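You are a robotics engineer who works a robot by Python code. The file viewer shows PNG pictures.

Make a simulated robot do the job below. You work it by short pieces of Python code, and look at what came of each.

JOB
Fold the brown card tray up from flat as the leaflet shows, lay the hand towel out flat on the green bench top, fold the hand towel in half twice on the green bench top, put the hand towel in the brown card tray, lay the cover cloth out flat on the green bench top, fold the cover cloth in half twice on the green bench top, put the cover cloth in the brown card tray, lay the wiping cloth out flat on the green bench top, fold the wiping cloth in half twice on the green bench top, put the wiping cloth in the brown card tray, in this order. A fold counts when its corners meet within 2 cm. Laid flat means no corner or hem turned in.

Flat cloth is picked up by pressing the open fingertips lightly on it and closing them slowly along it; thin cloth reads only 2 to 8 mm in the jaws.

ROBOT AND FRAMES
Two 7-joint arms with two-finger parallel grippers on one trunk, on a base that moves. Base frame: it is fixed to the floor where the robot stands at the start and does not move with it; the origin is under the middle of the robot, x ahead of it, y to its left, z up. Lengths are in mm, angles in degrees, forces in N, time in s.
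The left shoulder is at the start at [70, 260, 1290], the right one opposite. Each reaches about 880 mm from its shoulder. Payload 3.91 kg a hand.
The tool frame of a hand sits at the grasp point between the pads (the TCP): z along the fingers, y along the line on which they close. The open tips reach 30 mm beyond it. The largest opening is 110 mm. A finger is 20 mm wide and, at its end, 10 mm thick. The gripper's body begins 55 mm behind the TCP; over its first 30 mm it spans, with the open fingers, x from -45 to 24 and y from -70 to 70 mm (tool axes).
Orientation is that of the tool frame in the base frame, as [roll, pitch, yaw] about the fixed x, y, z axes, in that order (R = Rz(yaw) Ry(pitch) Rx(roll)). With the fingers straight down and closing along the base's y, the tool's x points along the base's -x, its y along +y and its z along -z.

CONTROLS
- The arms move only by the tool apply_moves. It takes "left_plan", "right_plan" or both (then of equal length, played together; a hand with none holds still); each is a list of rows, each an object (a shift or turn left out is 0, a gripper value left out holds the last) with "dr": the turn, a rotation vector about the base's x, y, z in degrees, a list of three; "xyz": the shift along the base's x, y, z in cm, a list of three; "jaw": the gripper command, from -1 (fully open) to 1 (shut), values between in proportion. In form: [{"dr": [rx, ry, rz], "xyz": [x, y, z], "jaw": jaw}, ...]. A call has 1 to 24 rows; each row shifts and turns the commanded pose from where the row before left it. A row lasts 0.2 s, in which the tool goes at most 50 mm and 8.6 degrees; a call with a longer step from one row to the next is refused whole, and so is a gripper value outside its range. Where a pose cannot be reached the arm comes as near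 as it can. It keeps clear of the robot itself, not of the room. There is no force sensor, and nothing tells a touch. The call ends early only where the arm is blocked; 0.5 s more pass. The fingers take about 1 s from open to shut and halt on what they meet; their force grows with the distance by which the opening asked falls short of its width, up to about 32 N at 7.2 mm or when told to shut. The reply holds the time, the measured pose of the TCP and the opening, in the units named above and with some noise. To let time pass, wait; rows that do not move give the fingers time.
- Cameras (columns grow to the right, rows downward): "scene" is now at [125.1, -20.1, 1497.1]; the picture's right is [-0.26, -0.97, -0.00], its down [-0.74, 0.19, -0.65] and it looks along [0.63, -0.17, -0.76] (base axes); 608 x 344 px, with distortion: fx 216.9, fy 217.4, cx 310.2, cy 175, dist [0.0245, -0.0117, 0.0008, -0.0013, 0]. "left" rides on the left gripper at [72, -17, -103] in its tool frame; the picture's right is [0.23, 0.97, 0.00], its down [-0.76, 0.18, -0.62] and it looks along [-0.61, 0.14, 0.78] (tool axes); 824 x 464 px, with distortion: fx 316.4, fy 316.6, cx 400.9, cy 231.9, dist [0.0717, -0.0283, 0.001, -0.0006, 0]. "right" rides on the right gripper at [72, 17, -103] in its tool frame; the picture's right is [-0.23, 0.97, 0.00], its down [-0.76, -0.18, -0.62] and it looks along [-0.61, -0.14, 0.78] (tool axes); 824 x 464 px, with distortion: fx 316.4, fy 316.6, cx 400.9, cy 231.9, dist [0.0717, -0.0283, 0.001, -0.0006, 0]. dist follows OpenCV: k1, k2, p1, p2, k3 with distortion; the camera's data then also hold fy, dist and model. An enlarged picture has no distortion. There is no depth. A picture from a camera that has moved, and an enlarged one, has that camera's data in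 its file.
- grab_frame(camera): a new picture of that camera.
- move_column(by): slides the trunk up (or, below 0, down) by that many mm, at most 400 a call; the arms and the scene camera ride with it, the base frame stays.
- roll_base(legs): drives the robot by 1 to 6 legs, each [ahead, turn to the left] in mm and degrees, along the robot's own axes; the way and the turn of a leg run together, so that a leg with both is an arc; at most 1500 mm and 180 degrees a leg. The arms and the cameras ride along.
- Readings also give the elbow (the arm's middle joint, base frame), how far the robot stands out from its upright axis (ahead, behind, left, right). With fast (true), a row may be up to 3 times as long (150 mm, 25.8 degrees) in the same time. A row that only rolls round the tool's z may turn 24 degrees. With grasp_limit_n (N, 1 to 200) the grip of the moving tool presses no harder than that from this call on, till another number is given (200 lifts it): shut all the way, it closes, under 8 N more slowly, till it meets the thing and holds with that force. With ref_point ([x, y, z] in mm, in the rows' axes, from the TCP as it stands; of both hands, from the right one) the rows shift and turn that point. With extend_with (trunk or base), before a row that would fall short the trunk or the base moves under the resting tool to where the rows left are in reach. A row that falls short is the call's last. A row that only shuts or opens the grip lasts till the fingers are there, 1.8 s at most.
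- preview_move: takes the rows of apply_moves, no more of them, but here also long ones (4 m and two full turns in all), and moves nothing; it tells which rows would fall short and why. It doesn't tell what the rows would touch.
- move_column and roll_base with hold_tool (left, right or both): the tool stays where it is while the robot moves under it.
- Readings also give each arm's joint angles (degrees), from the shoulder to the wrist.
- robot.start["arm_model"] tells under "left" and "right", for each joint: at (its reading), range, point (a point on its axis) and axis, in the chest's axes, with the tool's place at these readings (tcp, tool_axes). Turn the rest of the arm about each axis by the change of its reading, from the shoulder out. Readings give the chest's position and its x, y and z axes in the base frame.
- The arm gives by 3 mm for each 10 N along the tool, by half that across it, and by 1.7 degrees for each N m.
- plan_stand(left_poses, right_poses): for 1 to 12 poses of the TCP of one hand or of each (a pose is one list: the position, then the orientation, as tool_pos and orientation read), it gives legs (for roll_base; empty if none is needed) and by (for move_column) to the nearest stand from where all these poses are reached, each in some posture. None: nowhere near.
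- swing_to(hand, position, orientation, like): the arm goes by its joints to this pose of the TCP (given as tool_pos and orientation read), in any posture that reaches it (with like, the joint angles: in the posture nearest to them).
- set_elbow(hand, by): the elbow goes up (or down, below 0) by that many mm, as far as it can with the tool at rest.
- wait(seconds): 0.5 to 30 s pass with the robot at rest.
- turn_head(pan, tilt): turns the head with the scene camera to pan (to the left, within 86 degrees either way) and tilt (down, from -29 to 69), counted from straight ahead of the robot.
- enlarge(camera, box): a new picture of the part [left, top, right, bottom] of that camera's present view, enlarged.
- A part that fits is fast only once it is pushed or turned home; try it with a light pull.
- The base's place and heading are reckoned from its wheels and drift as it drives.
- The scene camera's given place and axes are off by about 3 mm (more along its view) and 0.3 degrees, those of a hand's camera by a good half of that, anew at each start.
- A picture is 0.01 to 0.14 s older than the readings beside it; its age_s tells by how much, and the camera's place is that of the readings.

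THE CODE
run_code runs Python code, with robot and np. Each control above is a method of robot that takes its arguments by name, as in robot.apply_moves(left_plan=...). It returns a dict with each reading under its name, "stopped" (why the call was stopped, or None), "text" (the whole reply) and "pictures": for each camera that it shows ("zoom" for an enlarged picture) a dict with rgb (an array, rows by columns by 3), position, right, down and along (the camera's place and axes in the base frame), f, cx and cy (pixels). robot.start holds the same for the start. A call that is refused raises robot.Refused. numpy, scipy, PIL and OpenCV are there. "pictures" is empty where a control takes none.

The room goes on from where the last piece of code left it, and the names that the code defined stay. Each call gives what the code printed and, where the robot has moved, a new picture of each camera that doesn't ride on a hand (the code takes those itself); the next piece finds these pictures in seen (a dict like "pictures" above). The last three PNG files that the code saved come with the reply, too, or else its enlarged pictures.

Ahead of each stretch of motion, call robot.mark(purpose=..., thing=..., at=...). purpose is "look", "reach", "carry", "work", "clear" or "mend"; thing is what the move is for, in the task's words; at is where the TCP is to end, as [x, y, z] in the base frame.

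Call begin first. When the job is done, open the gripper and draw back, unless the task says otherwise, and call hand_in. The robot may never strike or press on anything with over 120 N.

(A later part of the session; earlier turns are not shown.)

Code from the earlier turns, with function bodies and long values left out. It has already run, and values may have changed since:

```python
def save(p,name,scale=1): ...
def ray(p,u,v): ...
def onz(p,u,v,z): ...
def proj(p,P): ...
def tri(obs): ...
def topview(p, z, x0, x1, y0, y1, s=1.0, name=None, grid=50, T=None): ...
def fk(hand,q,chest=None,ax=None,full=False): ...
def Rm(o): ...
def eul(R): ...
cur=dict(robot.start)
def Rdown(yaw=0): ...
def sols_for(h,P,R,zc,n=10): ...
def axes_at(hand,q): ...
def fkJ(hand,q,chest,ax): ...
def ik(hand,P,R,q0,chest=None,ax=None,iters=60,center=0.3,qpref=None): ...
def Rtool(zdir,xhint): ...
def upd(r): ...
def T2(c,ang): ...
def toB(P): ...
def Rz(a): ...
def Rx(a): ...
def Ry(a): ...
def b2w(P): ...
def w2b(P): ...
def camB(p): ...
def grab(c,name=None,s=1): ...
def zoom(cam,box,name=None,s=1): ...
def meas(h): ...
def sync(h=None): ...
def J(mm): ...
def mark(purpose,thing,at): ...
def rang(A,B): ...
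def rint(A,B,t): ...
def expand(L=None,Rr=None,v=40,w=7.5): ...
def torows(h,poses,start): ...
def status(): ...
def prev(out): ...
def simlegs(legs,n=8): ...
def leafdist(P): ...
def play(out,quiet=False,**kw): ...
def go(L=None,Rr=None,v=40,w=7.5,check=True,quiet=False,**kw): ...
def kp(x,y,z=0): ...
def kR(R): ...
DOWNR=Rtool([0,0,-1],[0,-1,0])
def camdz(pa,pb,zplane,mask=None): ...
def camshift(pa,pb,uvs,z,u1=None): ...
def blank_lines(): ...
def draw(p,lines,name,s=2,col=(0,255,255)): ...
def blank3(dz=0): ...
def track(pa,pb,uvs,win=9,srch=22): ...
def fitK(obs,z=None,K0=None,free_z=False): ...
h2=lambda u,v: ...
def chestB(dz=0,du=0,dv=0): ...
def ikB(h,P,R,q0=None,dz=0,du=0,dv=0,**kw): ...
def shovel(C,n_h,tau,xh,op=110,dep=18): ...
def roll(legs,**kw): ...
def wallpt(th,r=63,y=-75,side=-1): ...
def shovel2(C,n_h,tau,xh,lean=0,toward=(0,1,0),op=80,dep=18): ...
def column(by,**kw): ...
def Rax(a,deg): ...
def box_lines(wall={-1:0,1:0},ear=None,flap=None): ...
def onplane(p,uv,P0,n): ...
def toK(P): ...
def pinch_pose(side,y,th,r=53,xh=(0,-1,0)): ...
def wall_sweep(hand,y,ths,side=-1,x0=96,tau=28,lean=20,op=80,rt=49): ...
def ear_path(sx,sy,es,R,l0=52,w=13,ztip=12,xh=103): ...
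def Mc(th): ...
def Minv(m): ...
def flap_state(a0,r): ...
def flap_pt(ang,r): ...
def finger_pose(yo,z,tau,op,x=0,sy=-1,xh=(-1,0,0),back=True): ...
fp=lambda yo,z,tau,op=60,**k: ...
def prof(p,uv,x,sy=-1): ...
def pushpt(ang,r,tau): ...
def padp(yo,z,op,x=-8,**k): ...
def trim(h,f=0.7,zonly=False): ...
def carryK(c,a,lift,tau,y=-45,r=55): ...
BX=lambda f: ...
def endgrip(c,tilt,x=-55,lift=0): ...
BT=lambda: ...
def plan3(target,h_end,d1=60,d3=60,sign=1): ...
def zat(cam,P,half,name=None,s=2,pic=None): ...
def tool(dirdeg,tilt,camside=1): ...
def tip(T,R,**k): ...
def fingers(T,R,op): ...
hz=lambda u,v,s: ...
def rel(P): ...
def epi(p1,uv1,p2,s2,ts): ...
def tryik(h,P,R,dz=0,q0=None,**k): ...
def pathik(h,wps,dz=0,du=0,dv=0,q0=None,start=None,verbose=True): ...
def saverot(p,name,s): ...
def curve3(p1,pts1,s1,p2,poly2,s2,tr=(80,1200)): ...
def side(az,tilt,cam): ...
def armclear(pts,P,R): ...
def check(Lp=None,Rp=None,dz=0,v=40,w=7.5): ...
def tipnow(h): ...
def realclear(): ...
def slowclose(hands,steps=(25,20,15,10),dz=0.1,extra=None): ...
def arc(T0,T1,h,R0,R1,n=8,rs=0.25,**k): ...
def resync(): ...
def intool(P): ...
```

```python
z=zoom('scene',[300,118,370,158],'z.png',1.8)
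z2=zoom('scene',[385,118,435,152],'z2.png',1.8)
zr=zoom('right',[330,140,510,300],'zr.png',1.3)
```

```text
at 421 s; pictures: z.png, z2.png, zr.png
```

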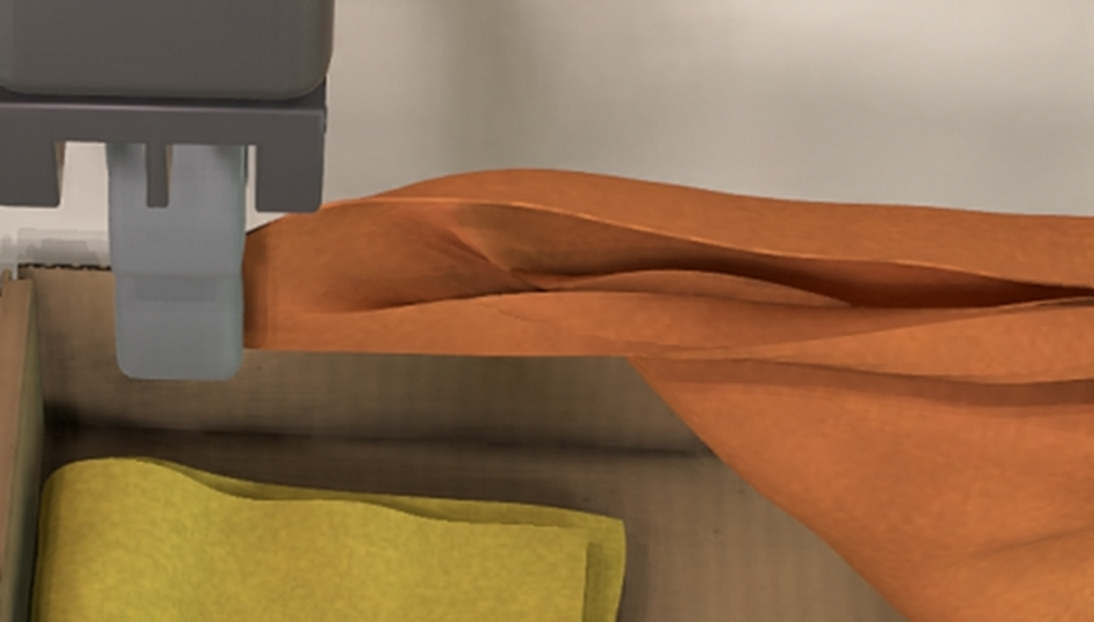

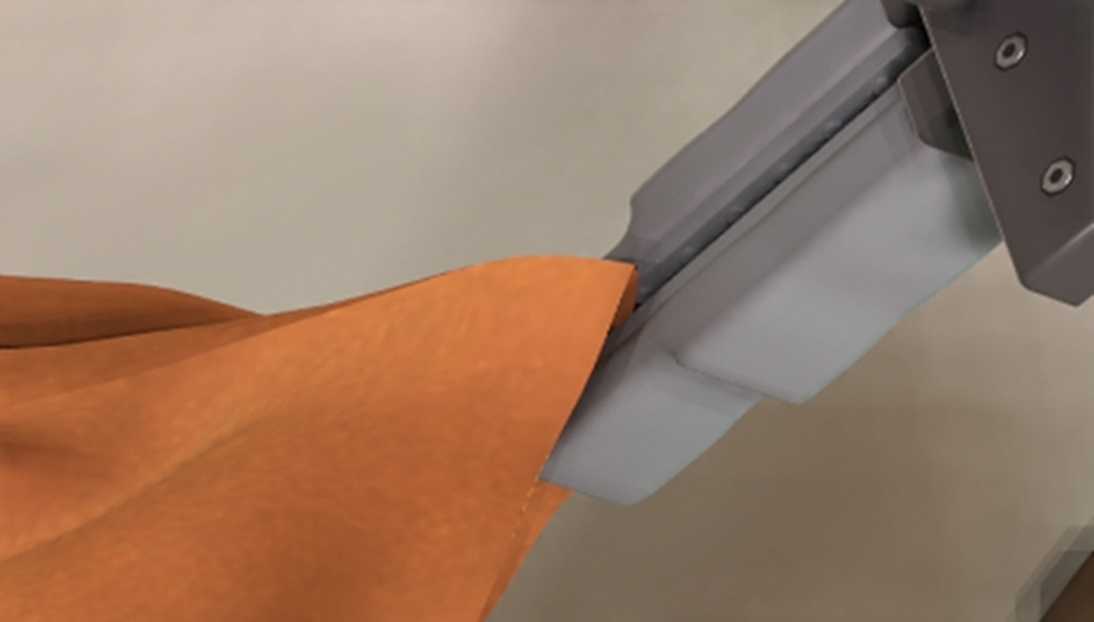

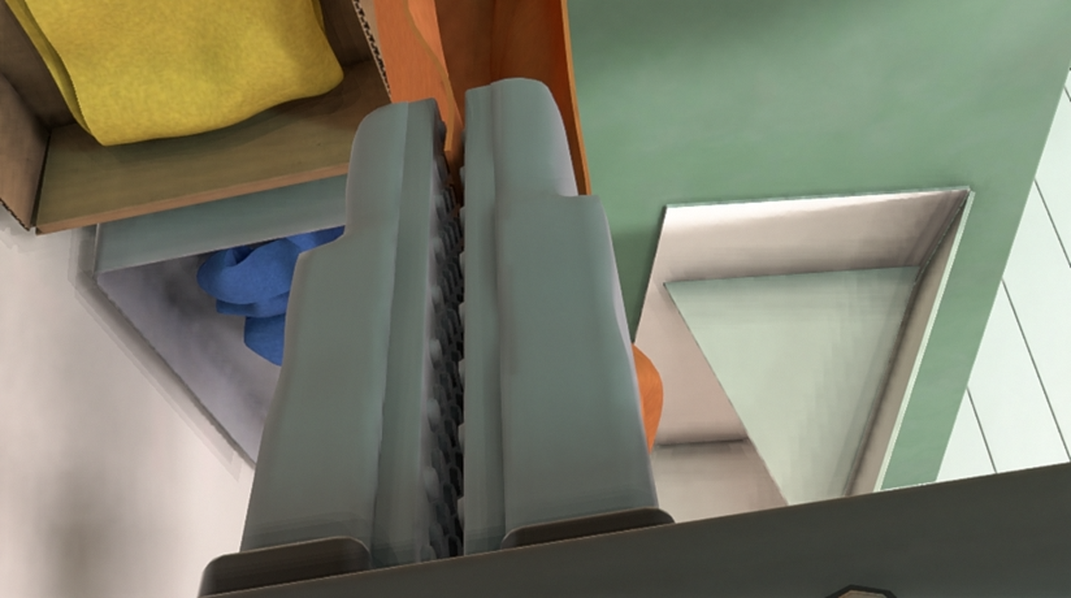

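```python
go(Rr=[tip(tipnow('right')+[0,-3.5,0],tool(90,26,-1),n=3)],check=False)
z=zoom('scene',[280,95,440,200],'z.png',2)
zr=zoom('right',[350,120,450,220],'zr.png',1.2)
```

```text
left at [ 271.6  397.7 1220.5] err [-3.4 -4.3  0.5] ang 1.0 open 1.8 q [121, -6, -128, 92, -46, 29, -83] elb [ 149.  588. 1601.]
right at [ 272.3  122.2 1219.1] err [-2.7  3.9  2.1] ang 0.7 open 2.3 q [97, 54, -94, 108, -68, 19, 60] elb [  97. -158. 1452.]
at 422 s; pictures: scene, z.png, zr.png
```

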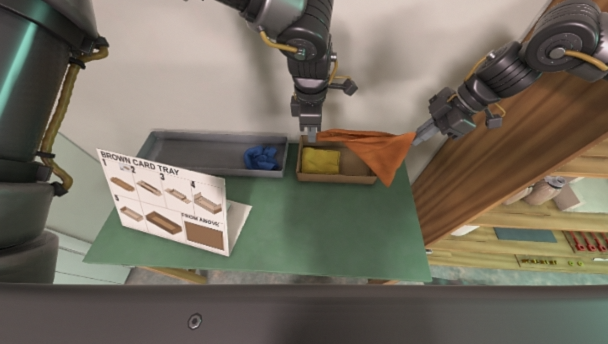

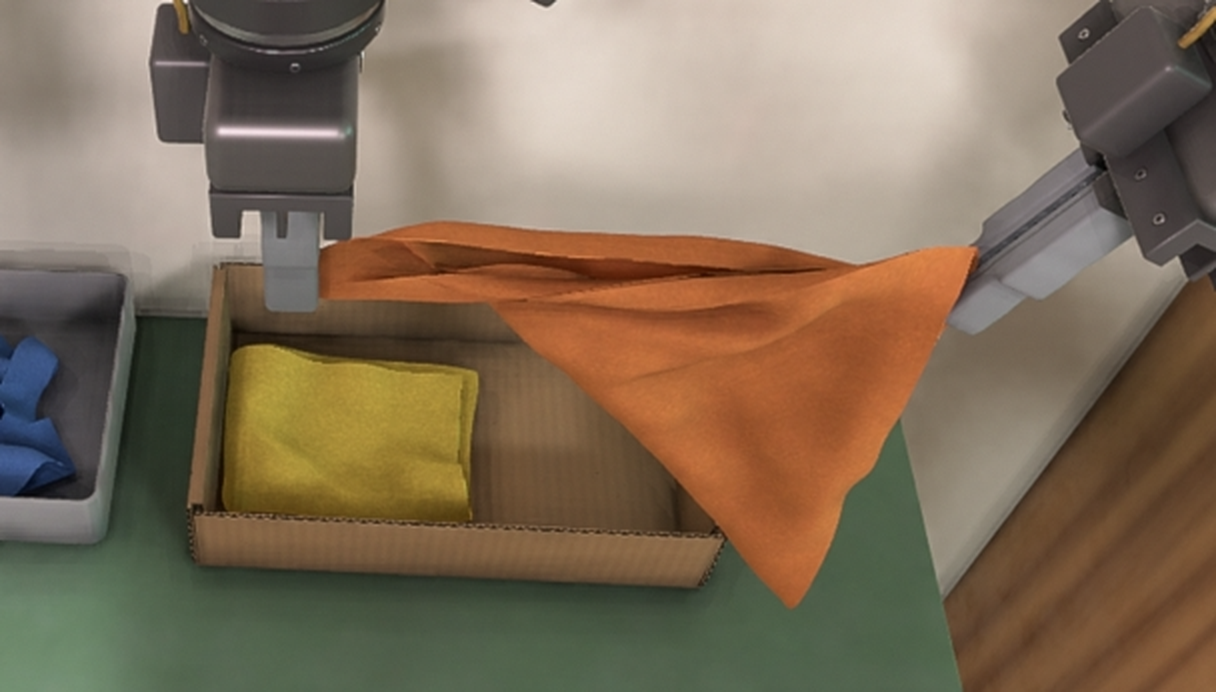

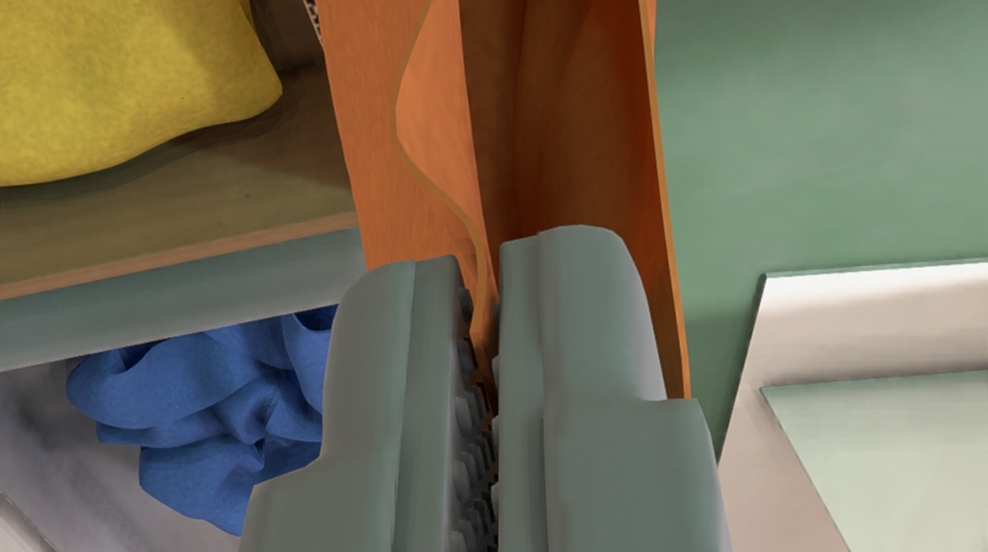

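```python
print(tipnow('left'),tipnow('right'))
Rr0=tool(90,20,-1)
Lp=[tip([262,402,1180],DOWNR),tip([125,402,1085],DOWNR),tip([262,402,885],DOWNR)]
Rp=[tip([262,162,1180],Rr0),tip([125,162,1075],Rr0),tip([262,163,857],Rr0)]
check(Lp,Rp)
mark('mend','cover cloth',Rp[-1]['p'])
go(Rr=[dict(d=[0,14,0],v=7)],check=False,quiet=True,grasp_limit_n=200)
go(Lp,Rp,v=28)
z=zoom('scene',[280,165,430,270],'z.png',2)
zr=zoom('right',[290,70,530,240],'zr.png',1.3)
```

```text
[ 275.  402. 1190.] [ 275.   131.5 1190. ]
left rows 13 err 0 margin 16 leaf 133 shelf 535 bodyz 970 q [72, -7, -116, 61, -61, -4, -112] elb [ 170.  583. 1298.]
right rows 13 err 0 margin 7 leaf 458 shelf 38 bodyz 929 q [58, 38, -95, 79, -47, -4, 37] elb [ 116.  -77. 1255.]
every row is in reach
left at [257.1 404.  915.6] err [-4.9  2.   0.6] ang 0.1 open 1.8 q [76, -8, -126, 65, -54, 1, -105] elb [ 177.  578. 1319.]
right at [259.9 154.7 889.4] err [-2.1  1.9  4.2] ang 0.4 open 2.2 q [63, 38, -105, 81, -42, -1, 42] elb [ 129.  -78. 1274.]
at 428 s; pictures: scene, z.png, zr.png
```

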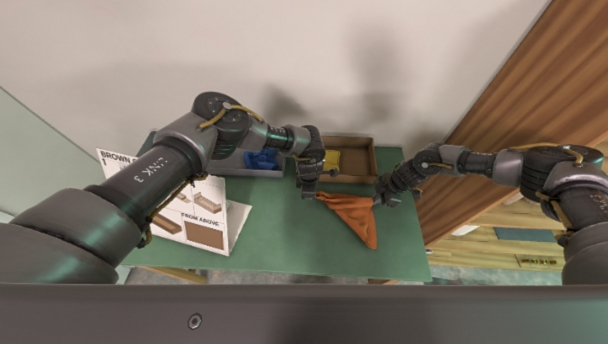

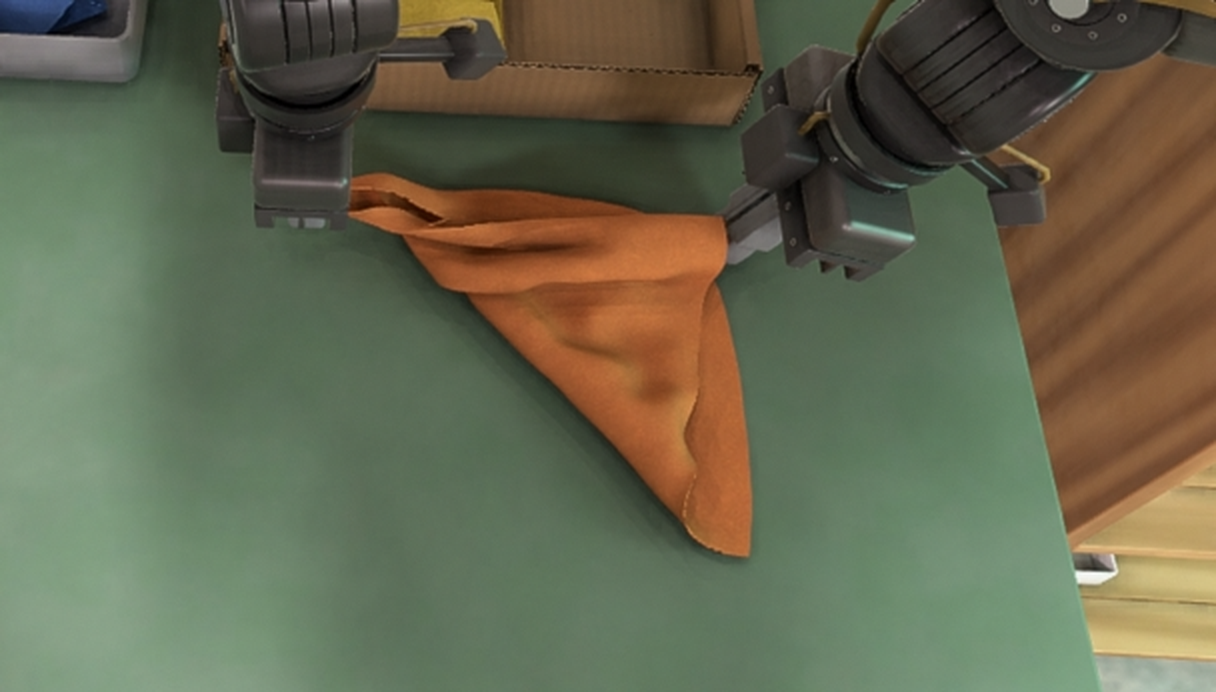

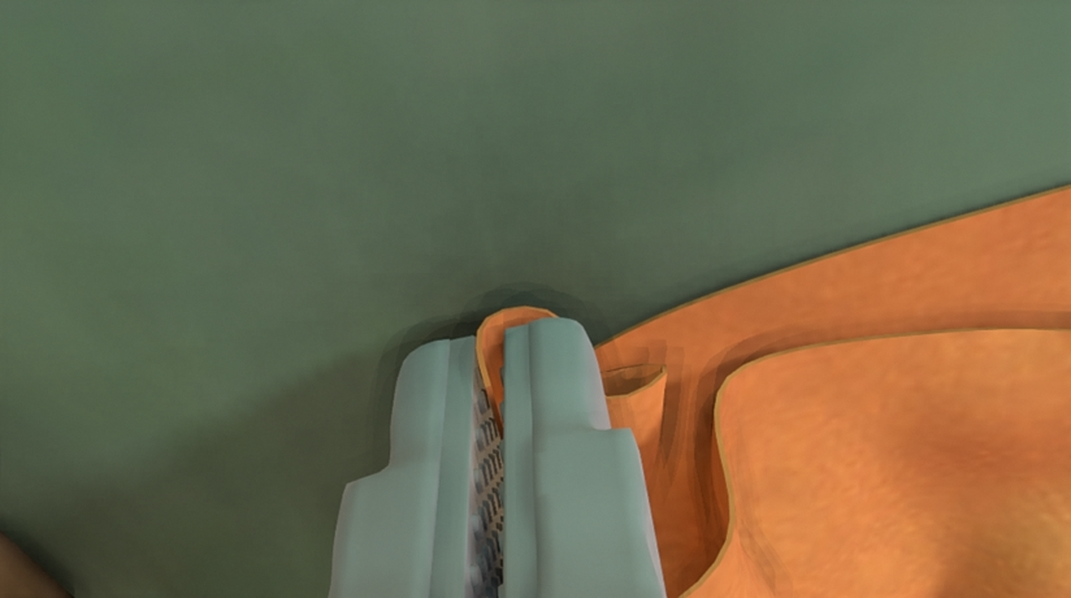

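```python
go([dict(n=3),dict(d=[0,20,3],v=6)],[dict(d=[0,0,-3],j=J(6),n=3),dict()],check=False)
z=zoom('scene',[335,180,405,225],'z.png',2)
zr=zoom('right',[290,70,530,240],'zr.png',1.3)
```

```text
left at [257.5 423.2 918.6] err [-4.5  1.2  0.6] ang 0.2 open 1.8 q [76, -4, -122, 67, -56, -2, -107] elb [ 176.  598. 1314.]
right at [258.3 151.9 885.9] err [-3.7 -0.8  3.7] ang 0.4 open 6.4 q [63, 38, -105, 81, -42, -1, 41] elb [ 127.  -76. 1271.]
at 429 s; pictures: scene, z.png, zr.png
```

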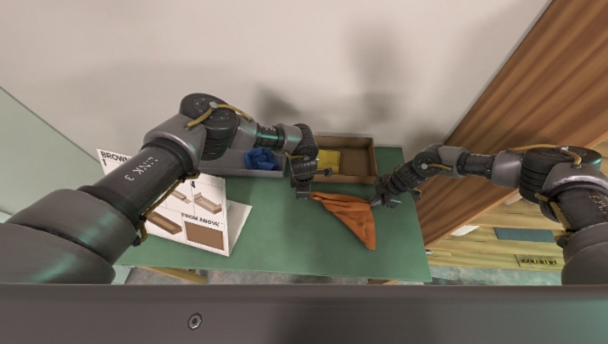

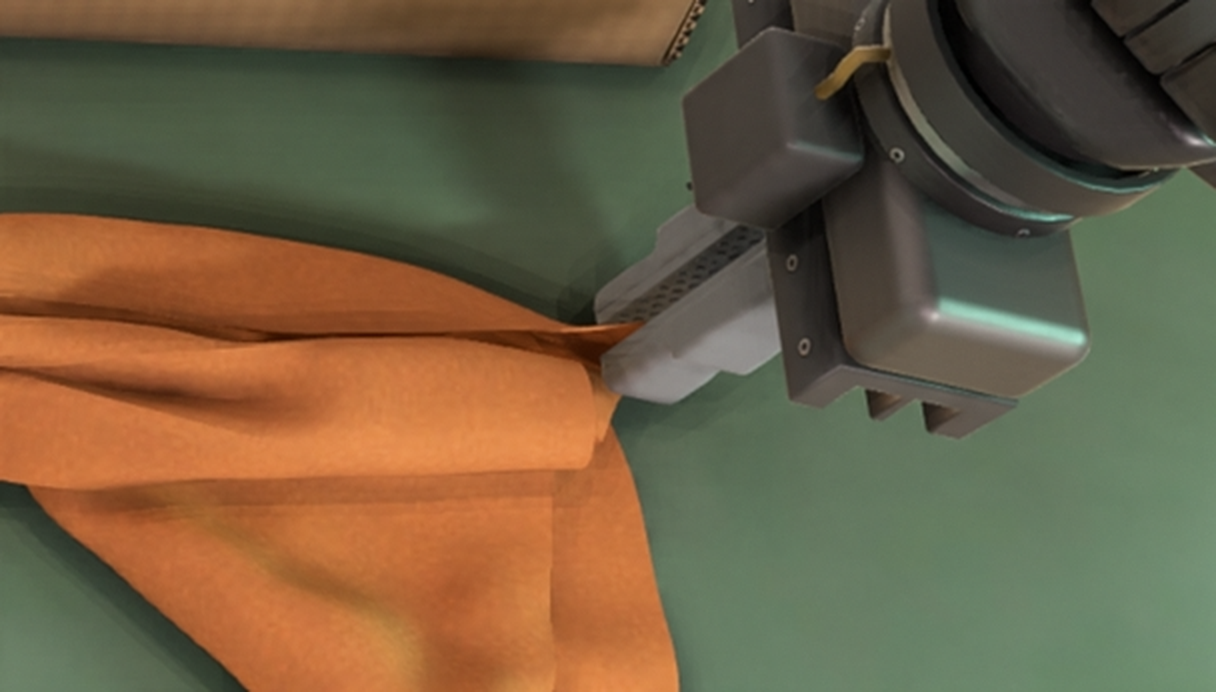

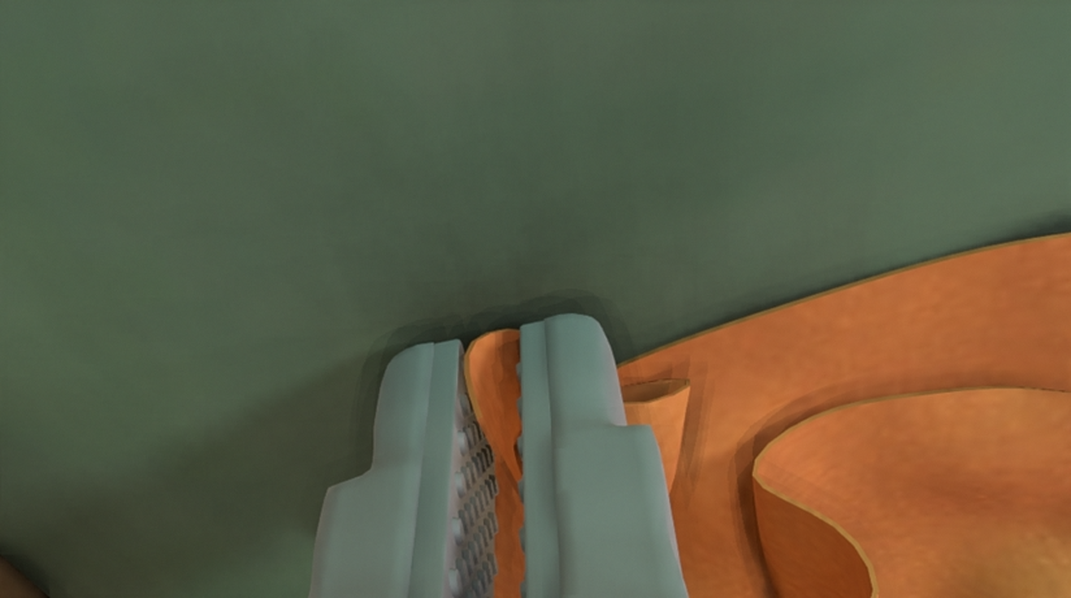

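```python
go(Rr=[dict(d=[0,1.5,0],j=1,n=2),dict(j=1)],check=False)
mark('work','cover cloth',[285,150,1170])
Lp=[tip([260,408,900],DOWNR,v=12),tip([245,405,1020],DOWNR),tip([280,405,1145],DOWNR)]
Rp=[tip([260,164,880],Rr0,v=12),tip([245,162,1020],Rr0),tip([280,160,1145],tool(90,15,-1))]
go(Lp,Rp,v=28)
z=zoom('scene',[270,110,430,215],'z.png',2)
zr=grab('right','zr.png',1.2)
zl=grab('left','zl.png',1.2)
```

```text
left at [257.5 423.  918.7] err [-4.5  1.   0.7] ang 0.1 open 1.8 q [76, -4, -122, 67, -56, -2, -107] elb [ 179.  600. 1317.]
right at [258.8 154.5 885.2] err [-3.2  0.3  3. ] ang 0.4 open 1.7 q [63, 38, -105, 81, -42, -1, 41] elb [ 127.  -77. 1273.]
left at [ 276.2  406.  1175.7] err [-3.8  1.   0.7] ang 0.2 open 1.8 q [104, -1, -111, 86, -70, 16, -94] elb [ 184.  618. 1510.]
right at [ 277.7  151.4 1177.9] err [-2.3 -0.8  3.9] ang 0.5 open 1.7 q [96, 45, -98, 108, -71, 9, 67] elb [ 137. -111. 1454.]
at 435 s; pictures: scene, z.png, zr.png, zl.png
```

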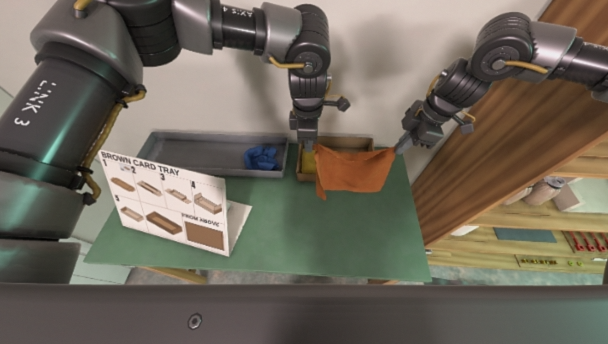

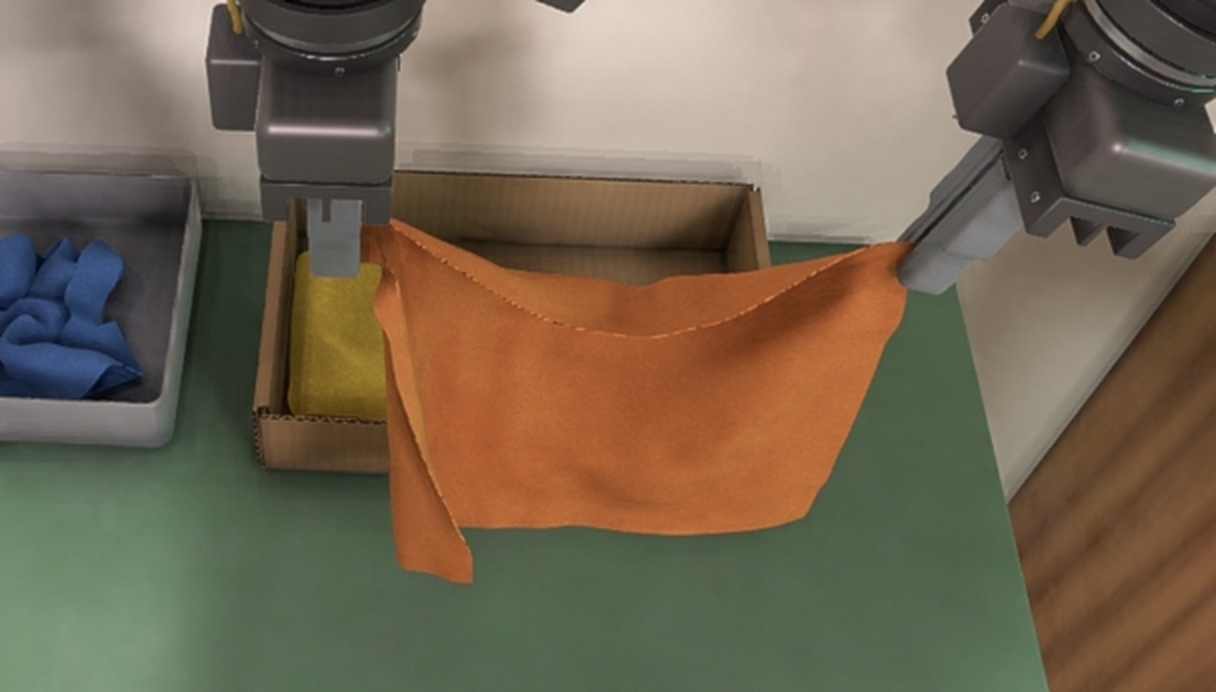

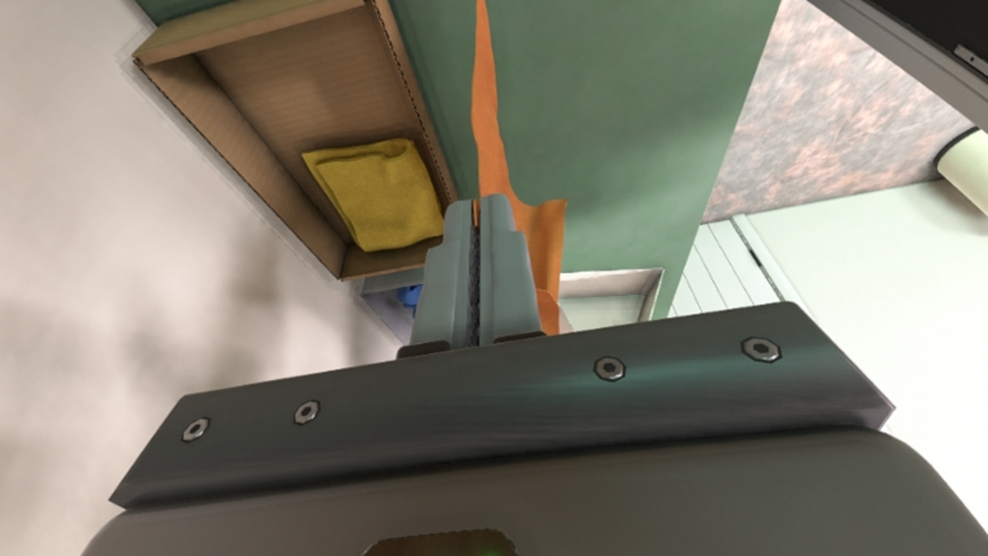

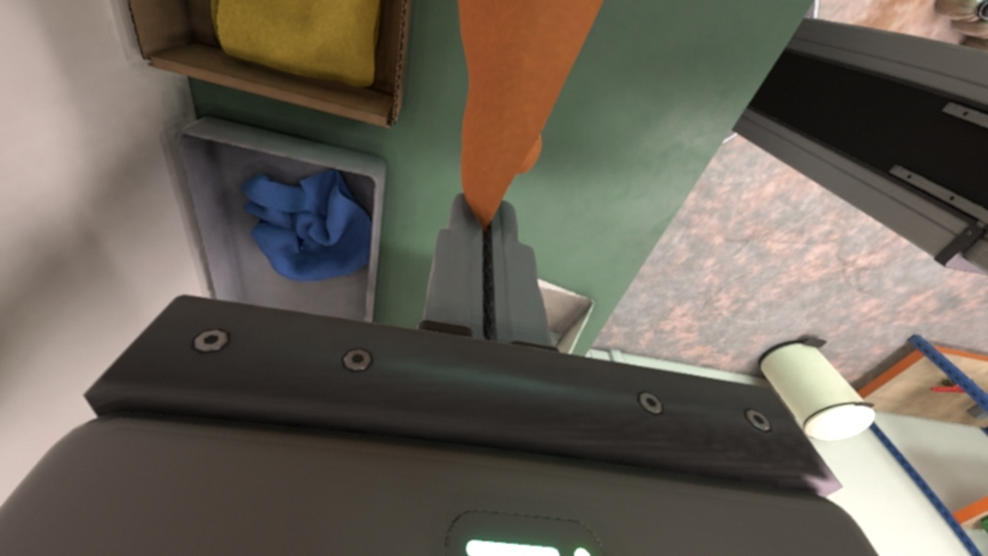

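```python
RL3=tool(90,28,-1)
Lp=[tip([280,428,1145],RL3)]
Rp=[tip([280,158,1145],tool(90,10,-1))]
check(Lp,Rp)
go(Lp,Rp,v=10,w=6)
z=zoom('scene',[270,110,430,215],'z.png',2)
zr=grab('right','zr.png',1.2)
zl=grab('left','zl.png',1.2)
```

```text
left rows 4 err 22 margin 0 leaf 224 shelf 437 bodyz 1209 q [107, -23, -131, 66, -82, 31, -102] elb [ 155.  485. 1508.]
right rows 4 err 0 margin 14 leaf 462 shelf 39 bodyz 1222 q [102, 40, -107, 108, -69, 9, 70] elb [ 154.  -89. 1482.]
every row is in reach
left at [ 275.7  414.2 1172.3] err [-4.3  0.3  0.8] ang 1.1 open 1.8 q [107, -24, -128, 67, -83, 29, -102] elb [ 151.  479. 1506.]
right at [ 275.5  153.  1176.9] err [-4.5  0.2  2.4] ang 0.4 open 1.7 q [101, 41, -104, 108, -71, 9, 70] elb [ 152.  -93. 1474.]
at 439 s; pictures: scene, z.png, zr.png, zl.png
```

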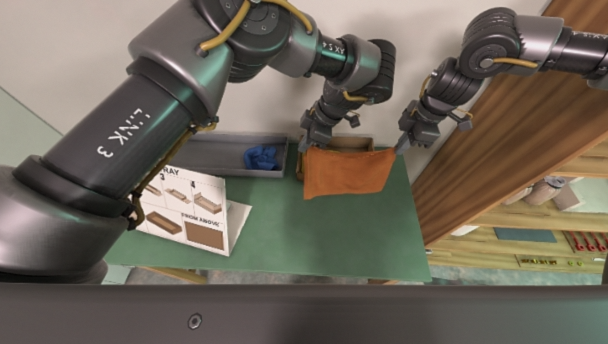

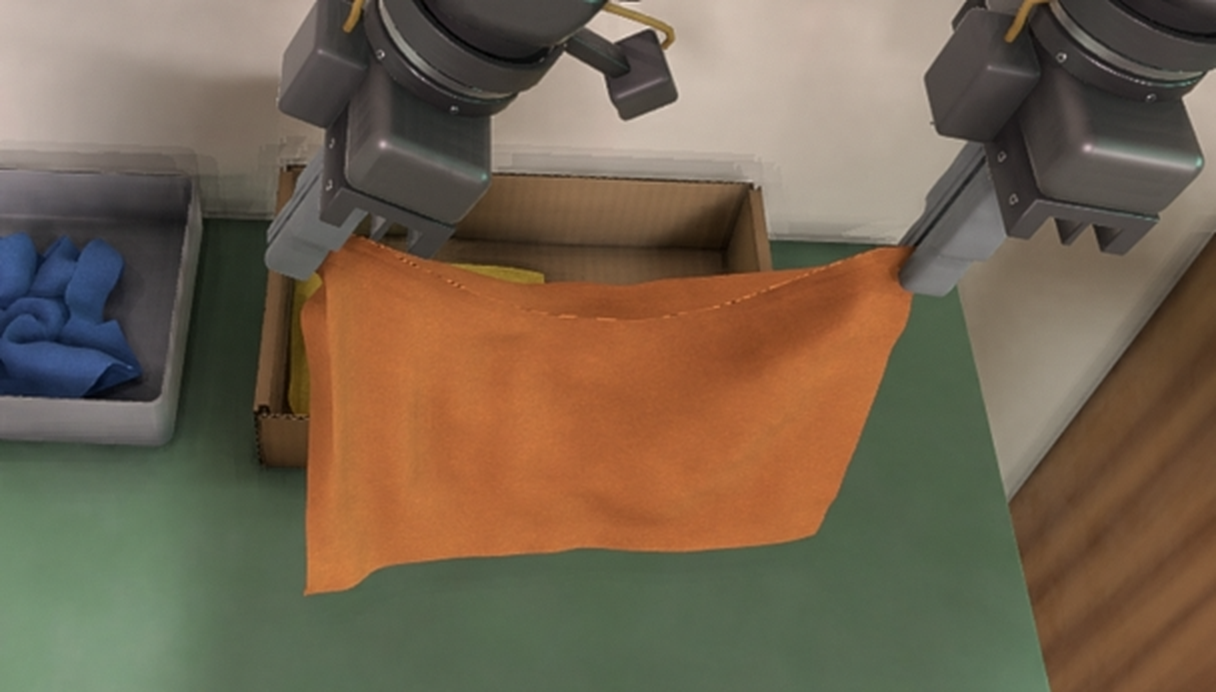

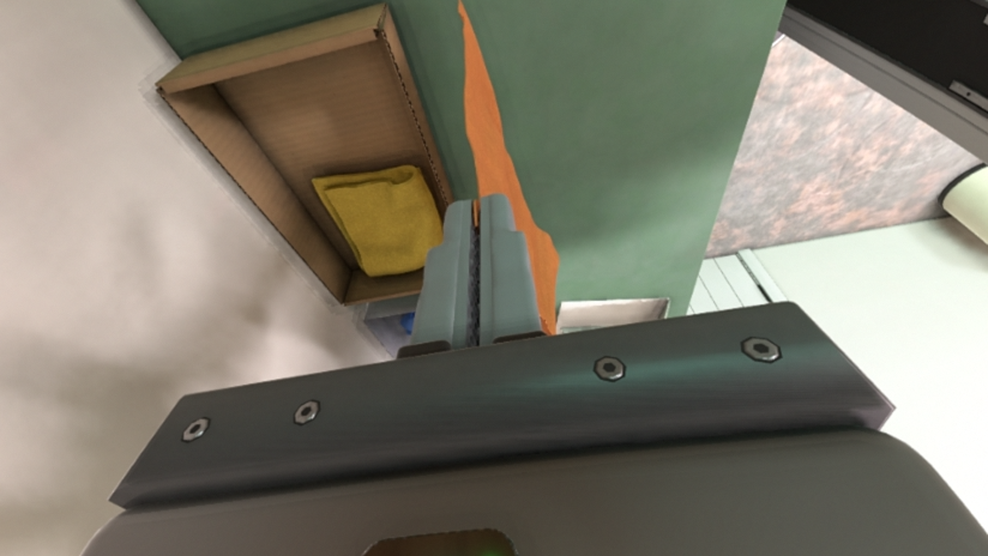

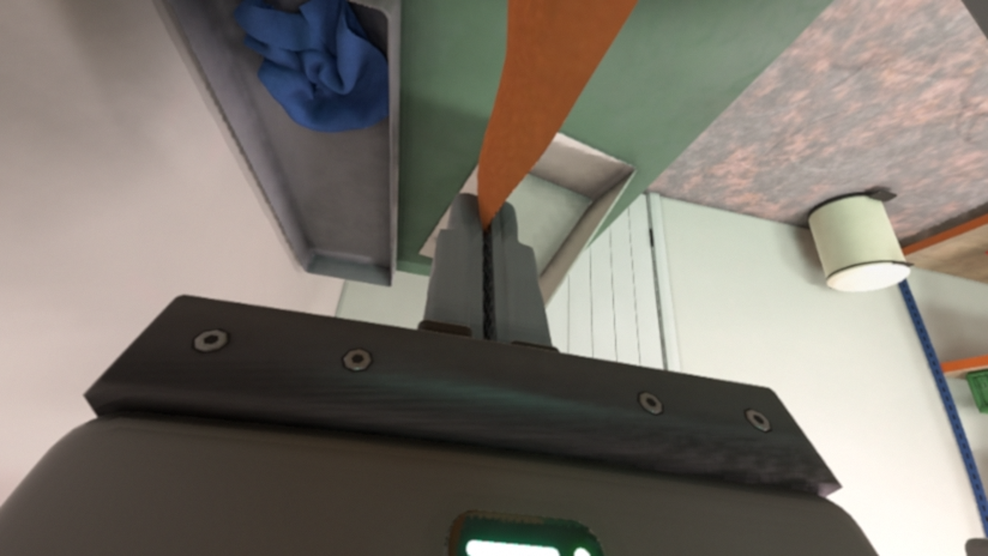

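```python
print('C',*tri([(z,*hz(815,535,2)),(zr,*hz(461,0,1.2))]))
for px in [(305,594),(375,570),(580,548),(815,535)]: print(px,[onplane(z,hz(*px,2),[uu,0,0],[1,0,0]).round() for uu in(240,260,278)])
print('A?',*tri([(z,*hz(305,594,2)),(zr,*hz(558,262,1.2))]))
RLa=tool(90,22,-1); RLe=Rx(6)@side(0,12,-1); RRe=Rx(12)@side(0,25,-1)
Lp=[tip([322,445,1125],RLa),tip([295,445,1095],RLa),tip([255,442,1055],RLa),tip([150,436,945],rint(RLa,RLe,.7)),tip([75,432,876],RLe),tip([50,432,859],RLe)]
Rp=[tip([322,172,1105],tool(90,10,-1)),tip([295,172,1080],tool(90,10,-1)),tip([255,168,1045],tool(90,10,-1)),tip([150,160,945],rint(tool(90,10,-1),RRe,.7)),tip([75,155,876],RRe),tip([48,155,857],RRe)]
check(Lp,Rp,v=25)
```

```text
C [276.4 139.5 922. ] [1.8, 1.8]
(305, 594) [array([240., 422., 894.]), array([260., 424., 853.]), array([278., 426., 817.])]
(375, 570) [array([240., 383., 926.]), array([260., 383., 888.]), array([278., 383., 853.])]
(580, 548) [array([240., 276., 960.]), array([260., 270., 924.]), array([278., 265., 891.])]
(815, 535) [array([240., 160., 984.]), array([260., 148., 948.]), array([278., 137., 916.])]
A? [225.5 422.2 935. ] [5.9, 5.9]
left rows 22 err 9 margin 0 leaf 92 shelf 440 bodyz 925 q [62, -10, -127, 102, -78, -42, -62] elb [ 138.  564. 1237.]
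right rows 22 err 0 margin 15 leaf 435 shelf 41 bodyz 898 q [11, 53, -88, 122, 24, -57, -17] elb [ -98. -160. 1178.]
every row is in reach
at 439 s; pictures: scene
```

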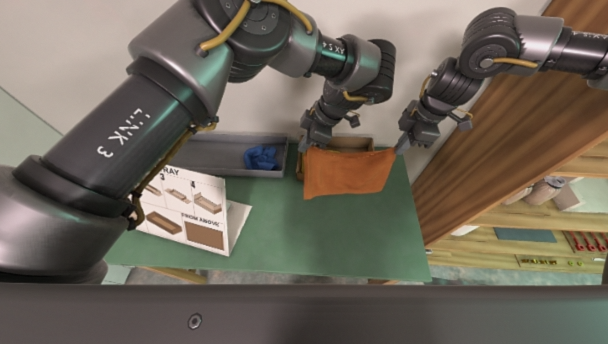

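```python
R10=tool(90,10,-1)
Lp=[tip([347,446,1120],RLa),tip([328,446,1085],RLa),tip([287,443,1050],RLa),tip([162,436,945],rint(RLa,RLe,.7)),tip([80,432,876],RLe),tip([52,432,859],RLe,v=14)]
Rp=[tip([327,176,1095],R10),tip([307,176,1060],R10),tip([272,173,1032],R10),tip([157,164,940],rint(R10,RRe,.7)),tip([77,160,873],RRe),tip([50,160,856],RRe,v=14)]
check(Lp,Rp,v=22)
mark('work','cover cloth',Rp[-1]['p'])
go(Lp[:3],Rp[:3],v=20)
z=zoom('scene',[270,130,430,235],'z.png',2)
```

```text
left rows 25 err 17 margin 0 leaf 90 shelf 442 bodyz 925 q [62, -10, -126, 102, -78, -42, -62] elb [ 138.  566. 1236.]
right rows 25 err 0 margin 15 leaf 430 shelf 44 bodyz 897 q [11, 52, -88, 122, 24, -57, -17] elb [ -98. -157. 1173.]
every row is in reach
left at [ 283.9  432.  1077.3] err [-3.1  0.2 -0.5] ang 0.9 open 1.8 q [98, -19, -132, 68, -72, 20, -98] elb [ 171.  508. 1451.]
right at [ 267.5  168.5 1063.6] err [-4.5  0.8  2.1] ang 0.4 open 1.7 q [88, 38, -108, 104, -62, -2, 67] elb [ 168.  -74. 1404.]
at 442 s; pictures: scene, z.png
```

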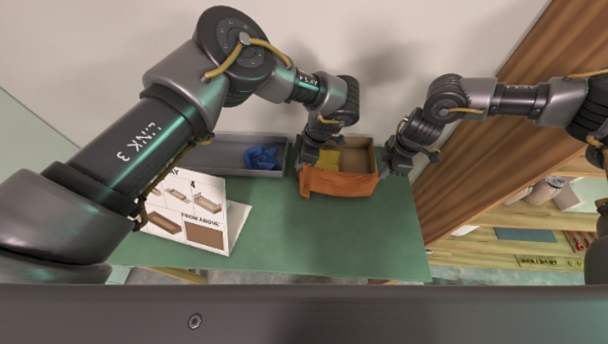

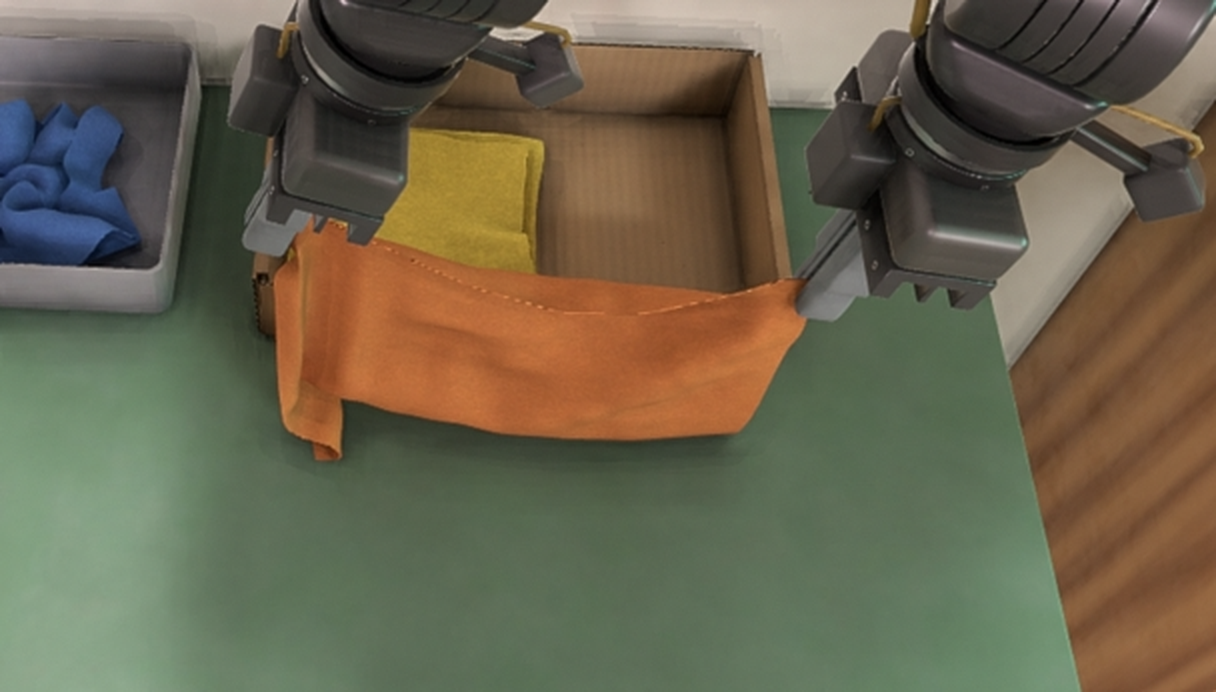

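```python
RLb=Rx(14)@side(180,28,1); RRb=Rx(8)@side(180,30,1)
print(RLb.round(2),RRb.round(2))
RLf=Rz(-32)@Rx(4)@side(180,8,1); RRf=Rx(8)@side(180,10,1)
Lp=[tip([250,443,1115],RLa),tip([-22,440,1105],RLb),tip([-22,440,965],RLb),tip([90,438,897],Rx(10)@side(180,24,1)),tip([250,433,868],RLf),tip([300,433,858],RLf,v=16)]
Rp=[tip([245,173,1110],R10),tip([-25,171,1103],RRb),tip([-25,171,962],RRb),tip([88,168,894],Rx(8)@side(180,25,1)),tip([248,163,865],RRf),tip([298,163,855],RRf,v=16)]
check(Lp,Rp,v=30)
```

```text
[[-0.  -0.9 -0.5]
 [-1.  -0.1  0.2]
 [-0.2  0.5 -0.9]] [[-0.  -0.9 -0.5]
 [-1.  -0.1  0.1]
 [-0.1  0.5 -0.9]]
left rows 32 err 0 margin 1 leaf 133 shelf 464 bodyz 931 q [68, -22, -145, 25, -57, 28, -150] elb [ 132.  493. 1270.]
right rows 32 err 14 margin 0 leaf 429 shelf 41 bodyz 923 q [66, 21, -104, 54, -62, 7, 36] elb [ 174.   26. 1269.]
right hand would fall short: row 9 (row 9: joint 4 at its end (1 is at the shoulder); short by 13.0 mm and 2.0 degrees; another posture of the arm reaches the last pose; with extend_with the robot looks for a place from which the rows are in reach)
at 442 s; pictures: scene
```

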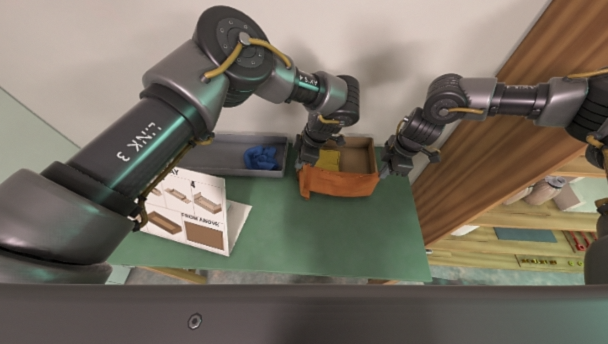

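```python
RLb=Rx(12)@side(180,30,1); RRb=Rx(8)@side(180,40,1)
RLf=Rz(-32)@DOWNR; RRf=Rx(8)@side(180,10,1)
Lp=[tip([250,443,1115],RLa),tip([-22,440,1105],RLb),tip([-22,440,965],RLb),tip([90,438,897],Rx(6)@side(180,20,1)),tip([245,433,868],RLf),tip([295,433,858],RLf,v=16)]
Rp=[tip([245,173,1110],Rx(10)@side(180,8,1)),tip([-25,171,1103],RRb),tip([-25,171,962],RRb),tip([88,168,894],Rx(8)@side(180,27,1)),tip([243,163,865],RRf),tip([293,163,855],RRf,v=16)]
check(Lp,Rp,v=30)
```

```text
left rows 32 err 0 margin 5 leaf 108 shelf 464 bodyz 943 q [70, -7, -122, 49, -56, 3, -151] elb [ 165.  580. 1285.]
right rows 32 err 0 margin 7 leaf 425 shelf 44 bodyz 923 q [66, 22, -103, 56, -62, 6, 37] elb [ 172.   21. 1269.]
every row is in reach
at 442 s; pictures: scene
```

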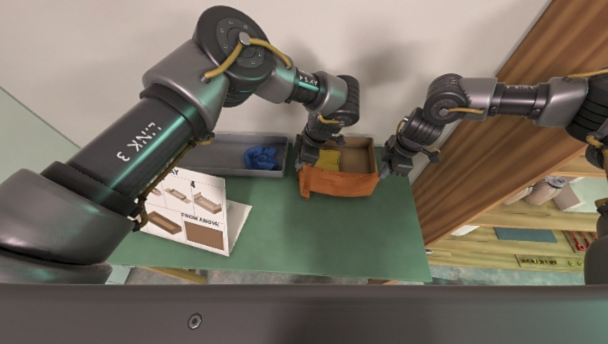

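```python
mark('work','cover cloth',Rp[-1]['p'])
for W_ in(Lp,Rp): W_[1]['v']=28; W_[2]['v']=22; W_[3]['v']=20; W_[4]['v']=22
go(Lp[:4],Rp[:4],v=25)
z=zoom('scene',[270,190,430,290],'z.png',2)
```

```text
left at [ 96.2 435.1 926.1] err [-4.1  0.1  1.1] ang 1.1 open 1.8 q [77, -5, -128, 88, -57, 8, -87] elb [ 180.  600. 1321.]
right at [ 97.6 166.  924.1] err [-4.   1.7  3.6] ang 0.2 open 1.7 q [69, 33, -114, 99, -60, 5, 64] elb [ 153.  -46. 1295.]
at 450 s; pictures: scene, z.png
```

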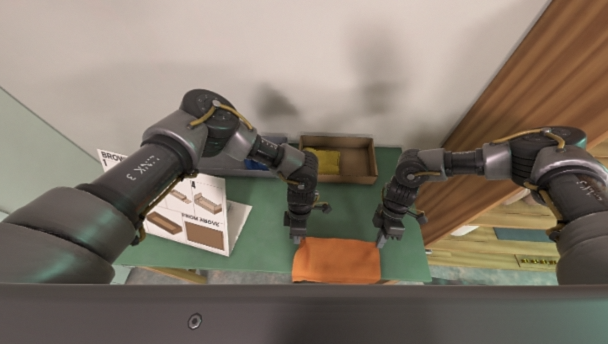

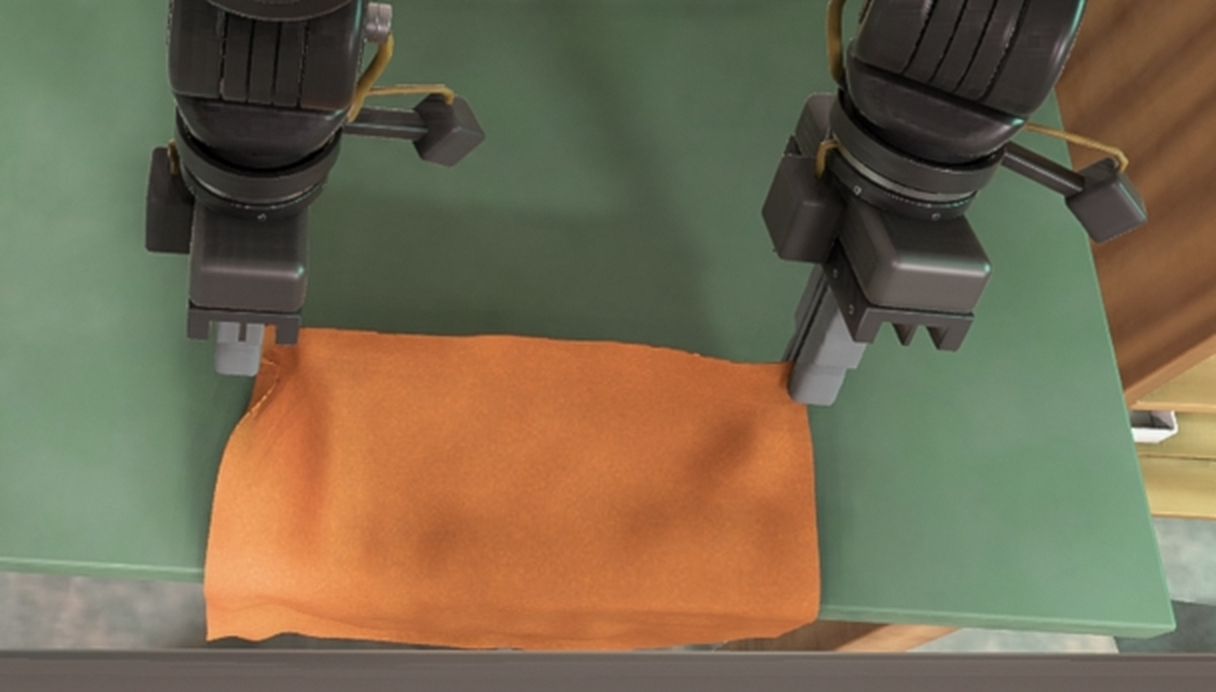

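```python
go(Lp[4:],Rp[4:],v=22)
z=zoom('scene',[270,175,430,275],'z.png',2)
zr=zoom('right',[200,0,640,260],'zr.png',1.2)
zl=zoom('left',[200,0,640,260],'zl.png',1.2)
```

```text
left at [290.  435.9 889.9] err [-5.   2.9  1.9] ang 1.0 open 1.8 q [73, -7, -128, 54, -50, 6, -146] elb [ 168.  584. 1298.]
right at [295.7 161.  888.9] err [-2.5  2.1  4.6] ang 0.3 open 1.7 q [71, 22, -116, 61, -53, 12, 45] elb [ 181.   21. 1291.]
at 454 s; pictures: scene, z.png, zr.png, zl.png
```

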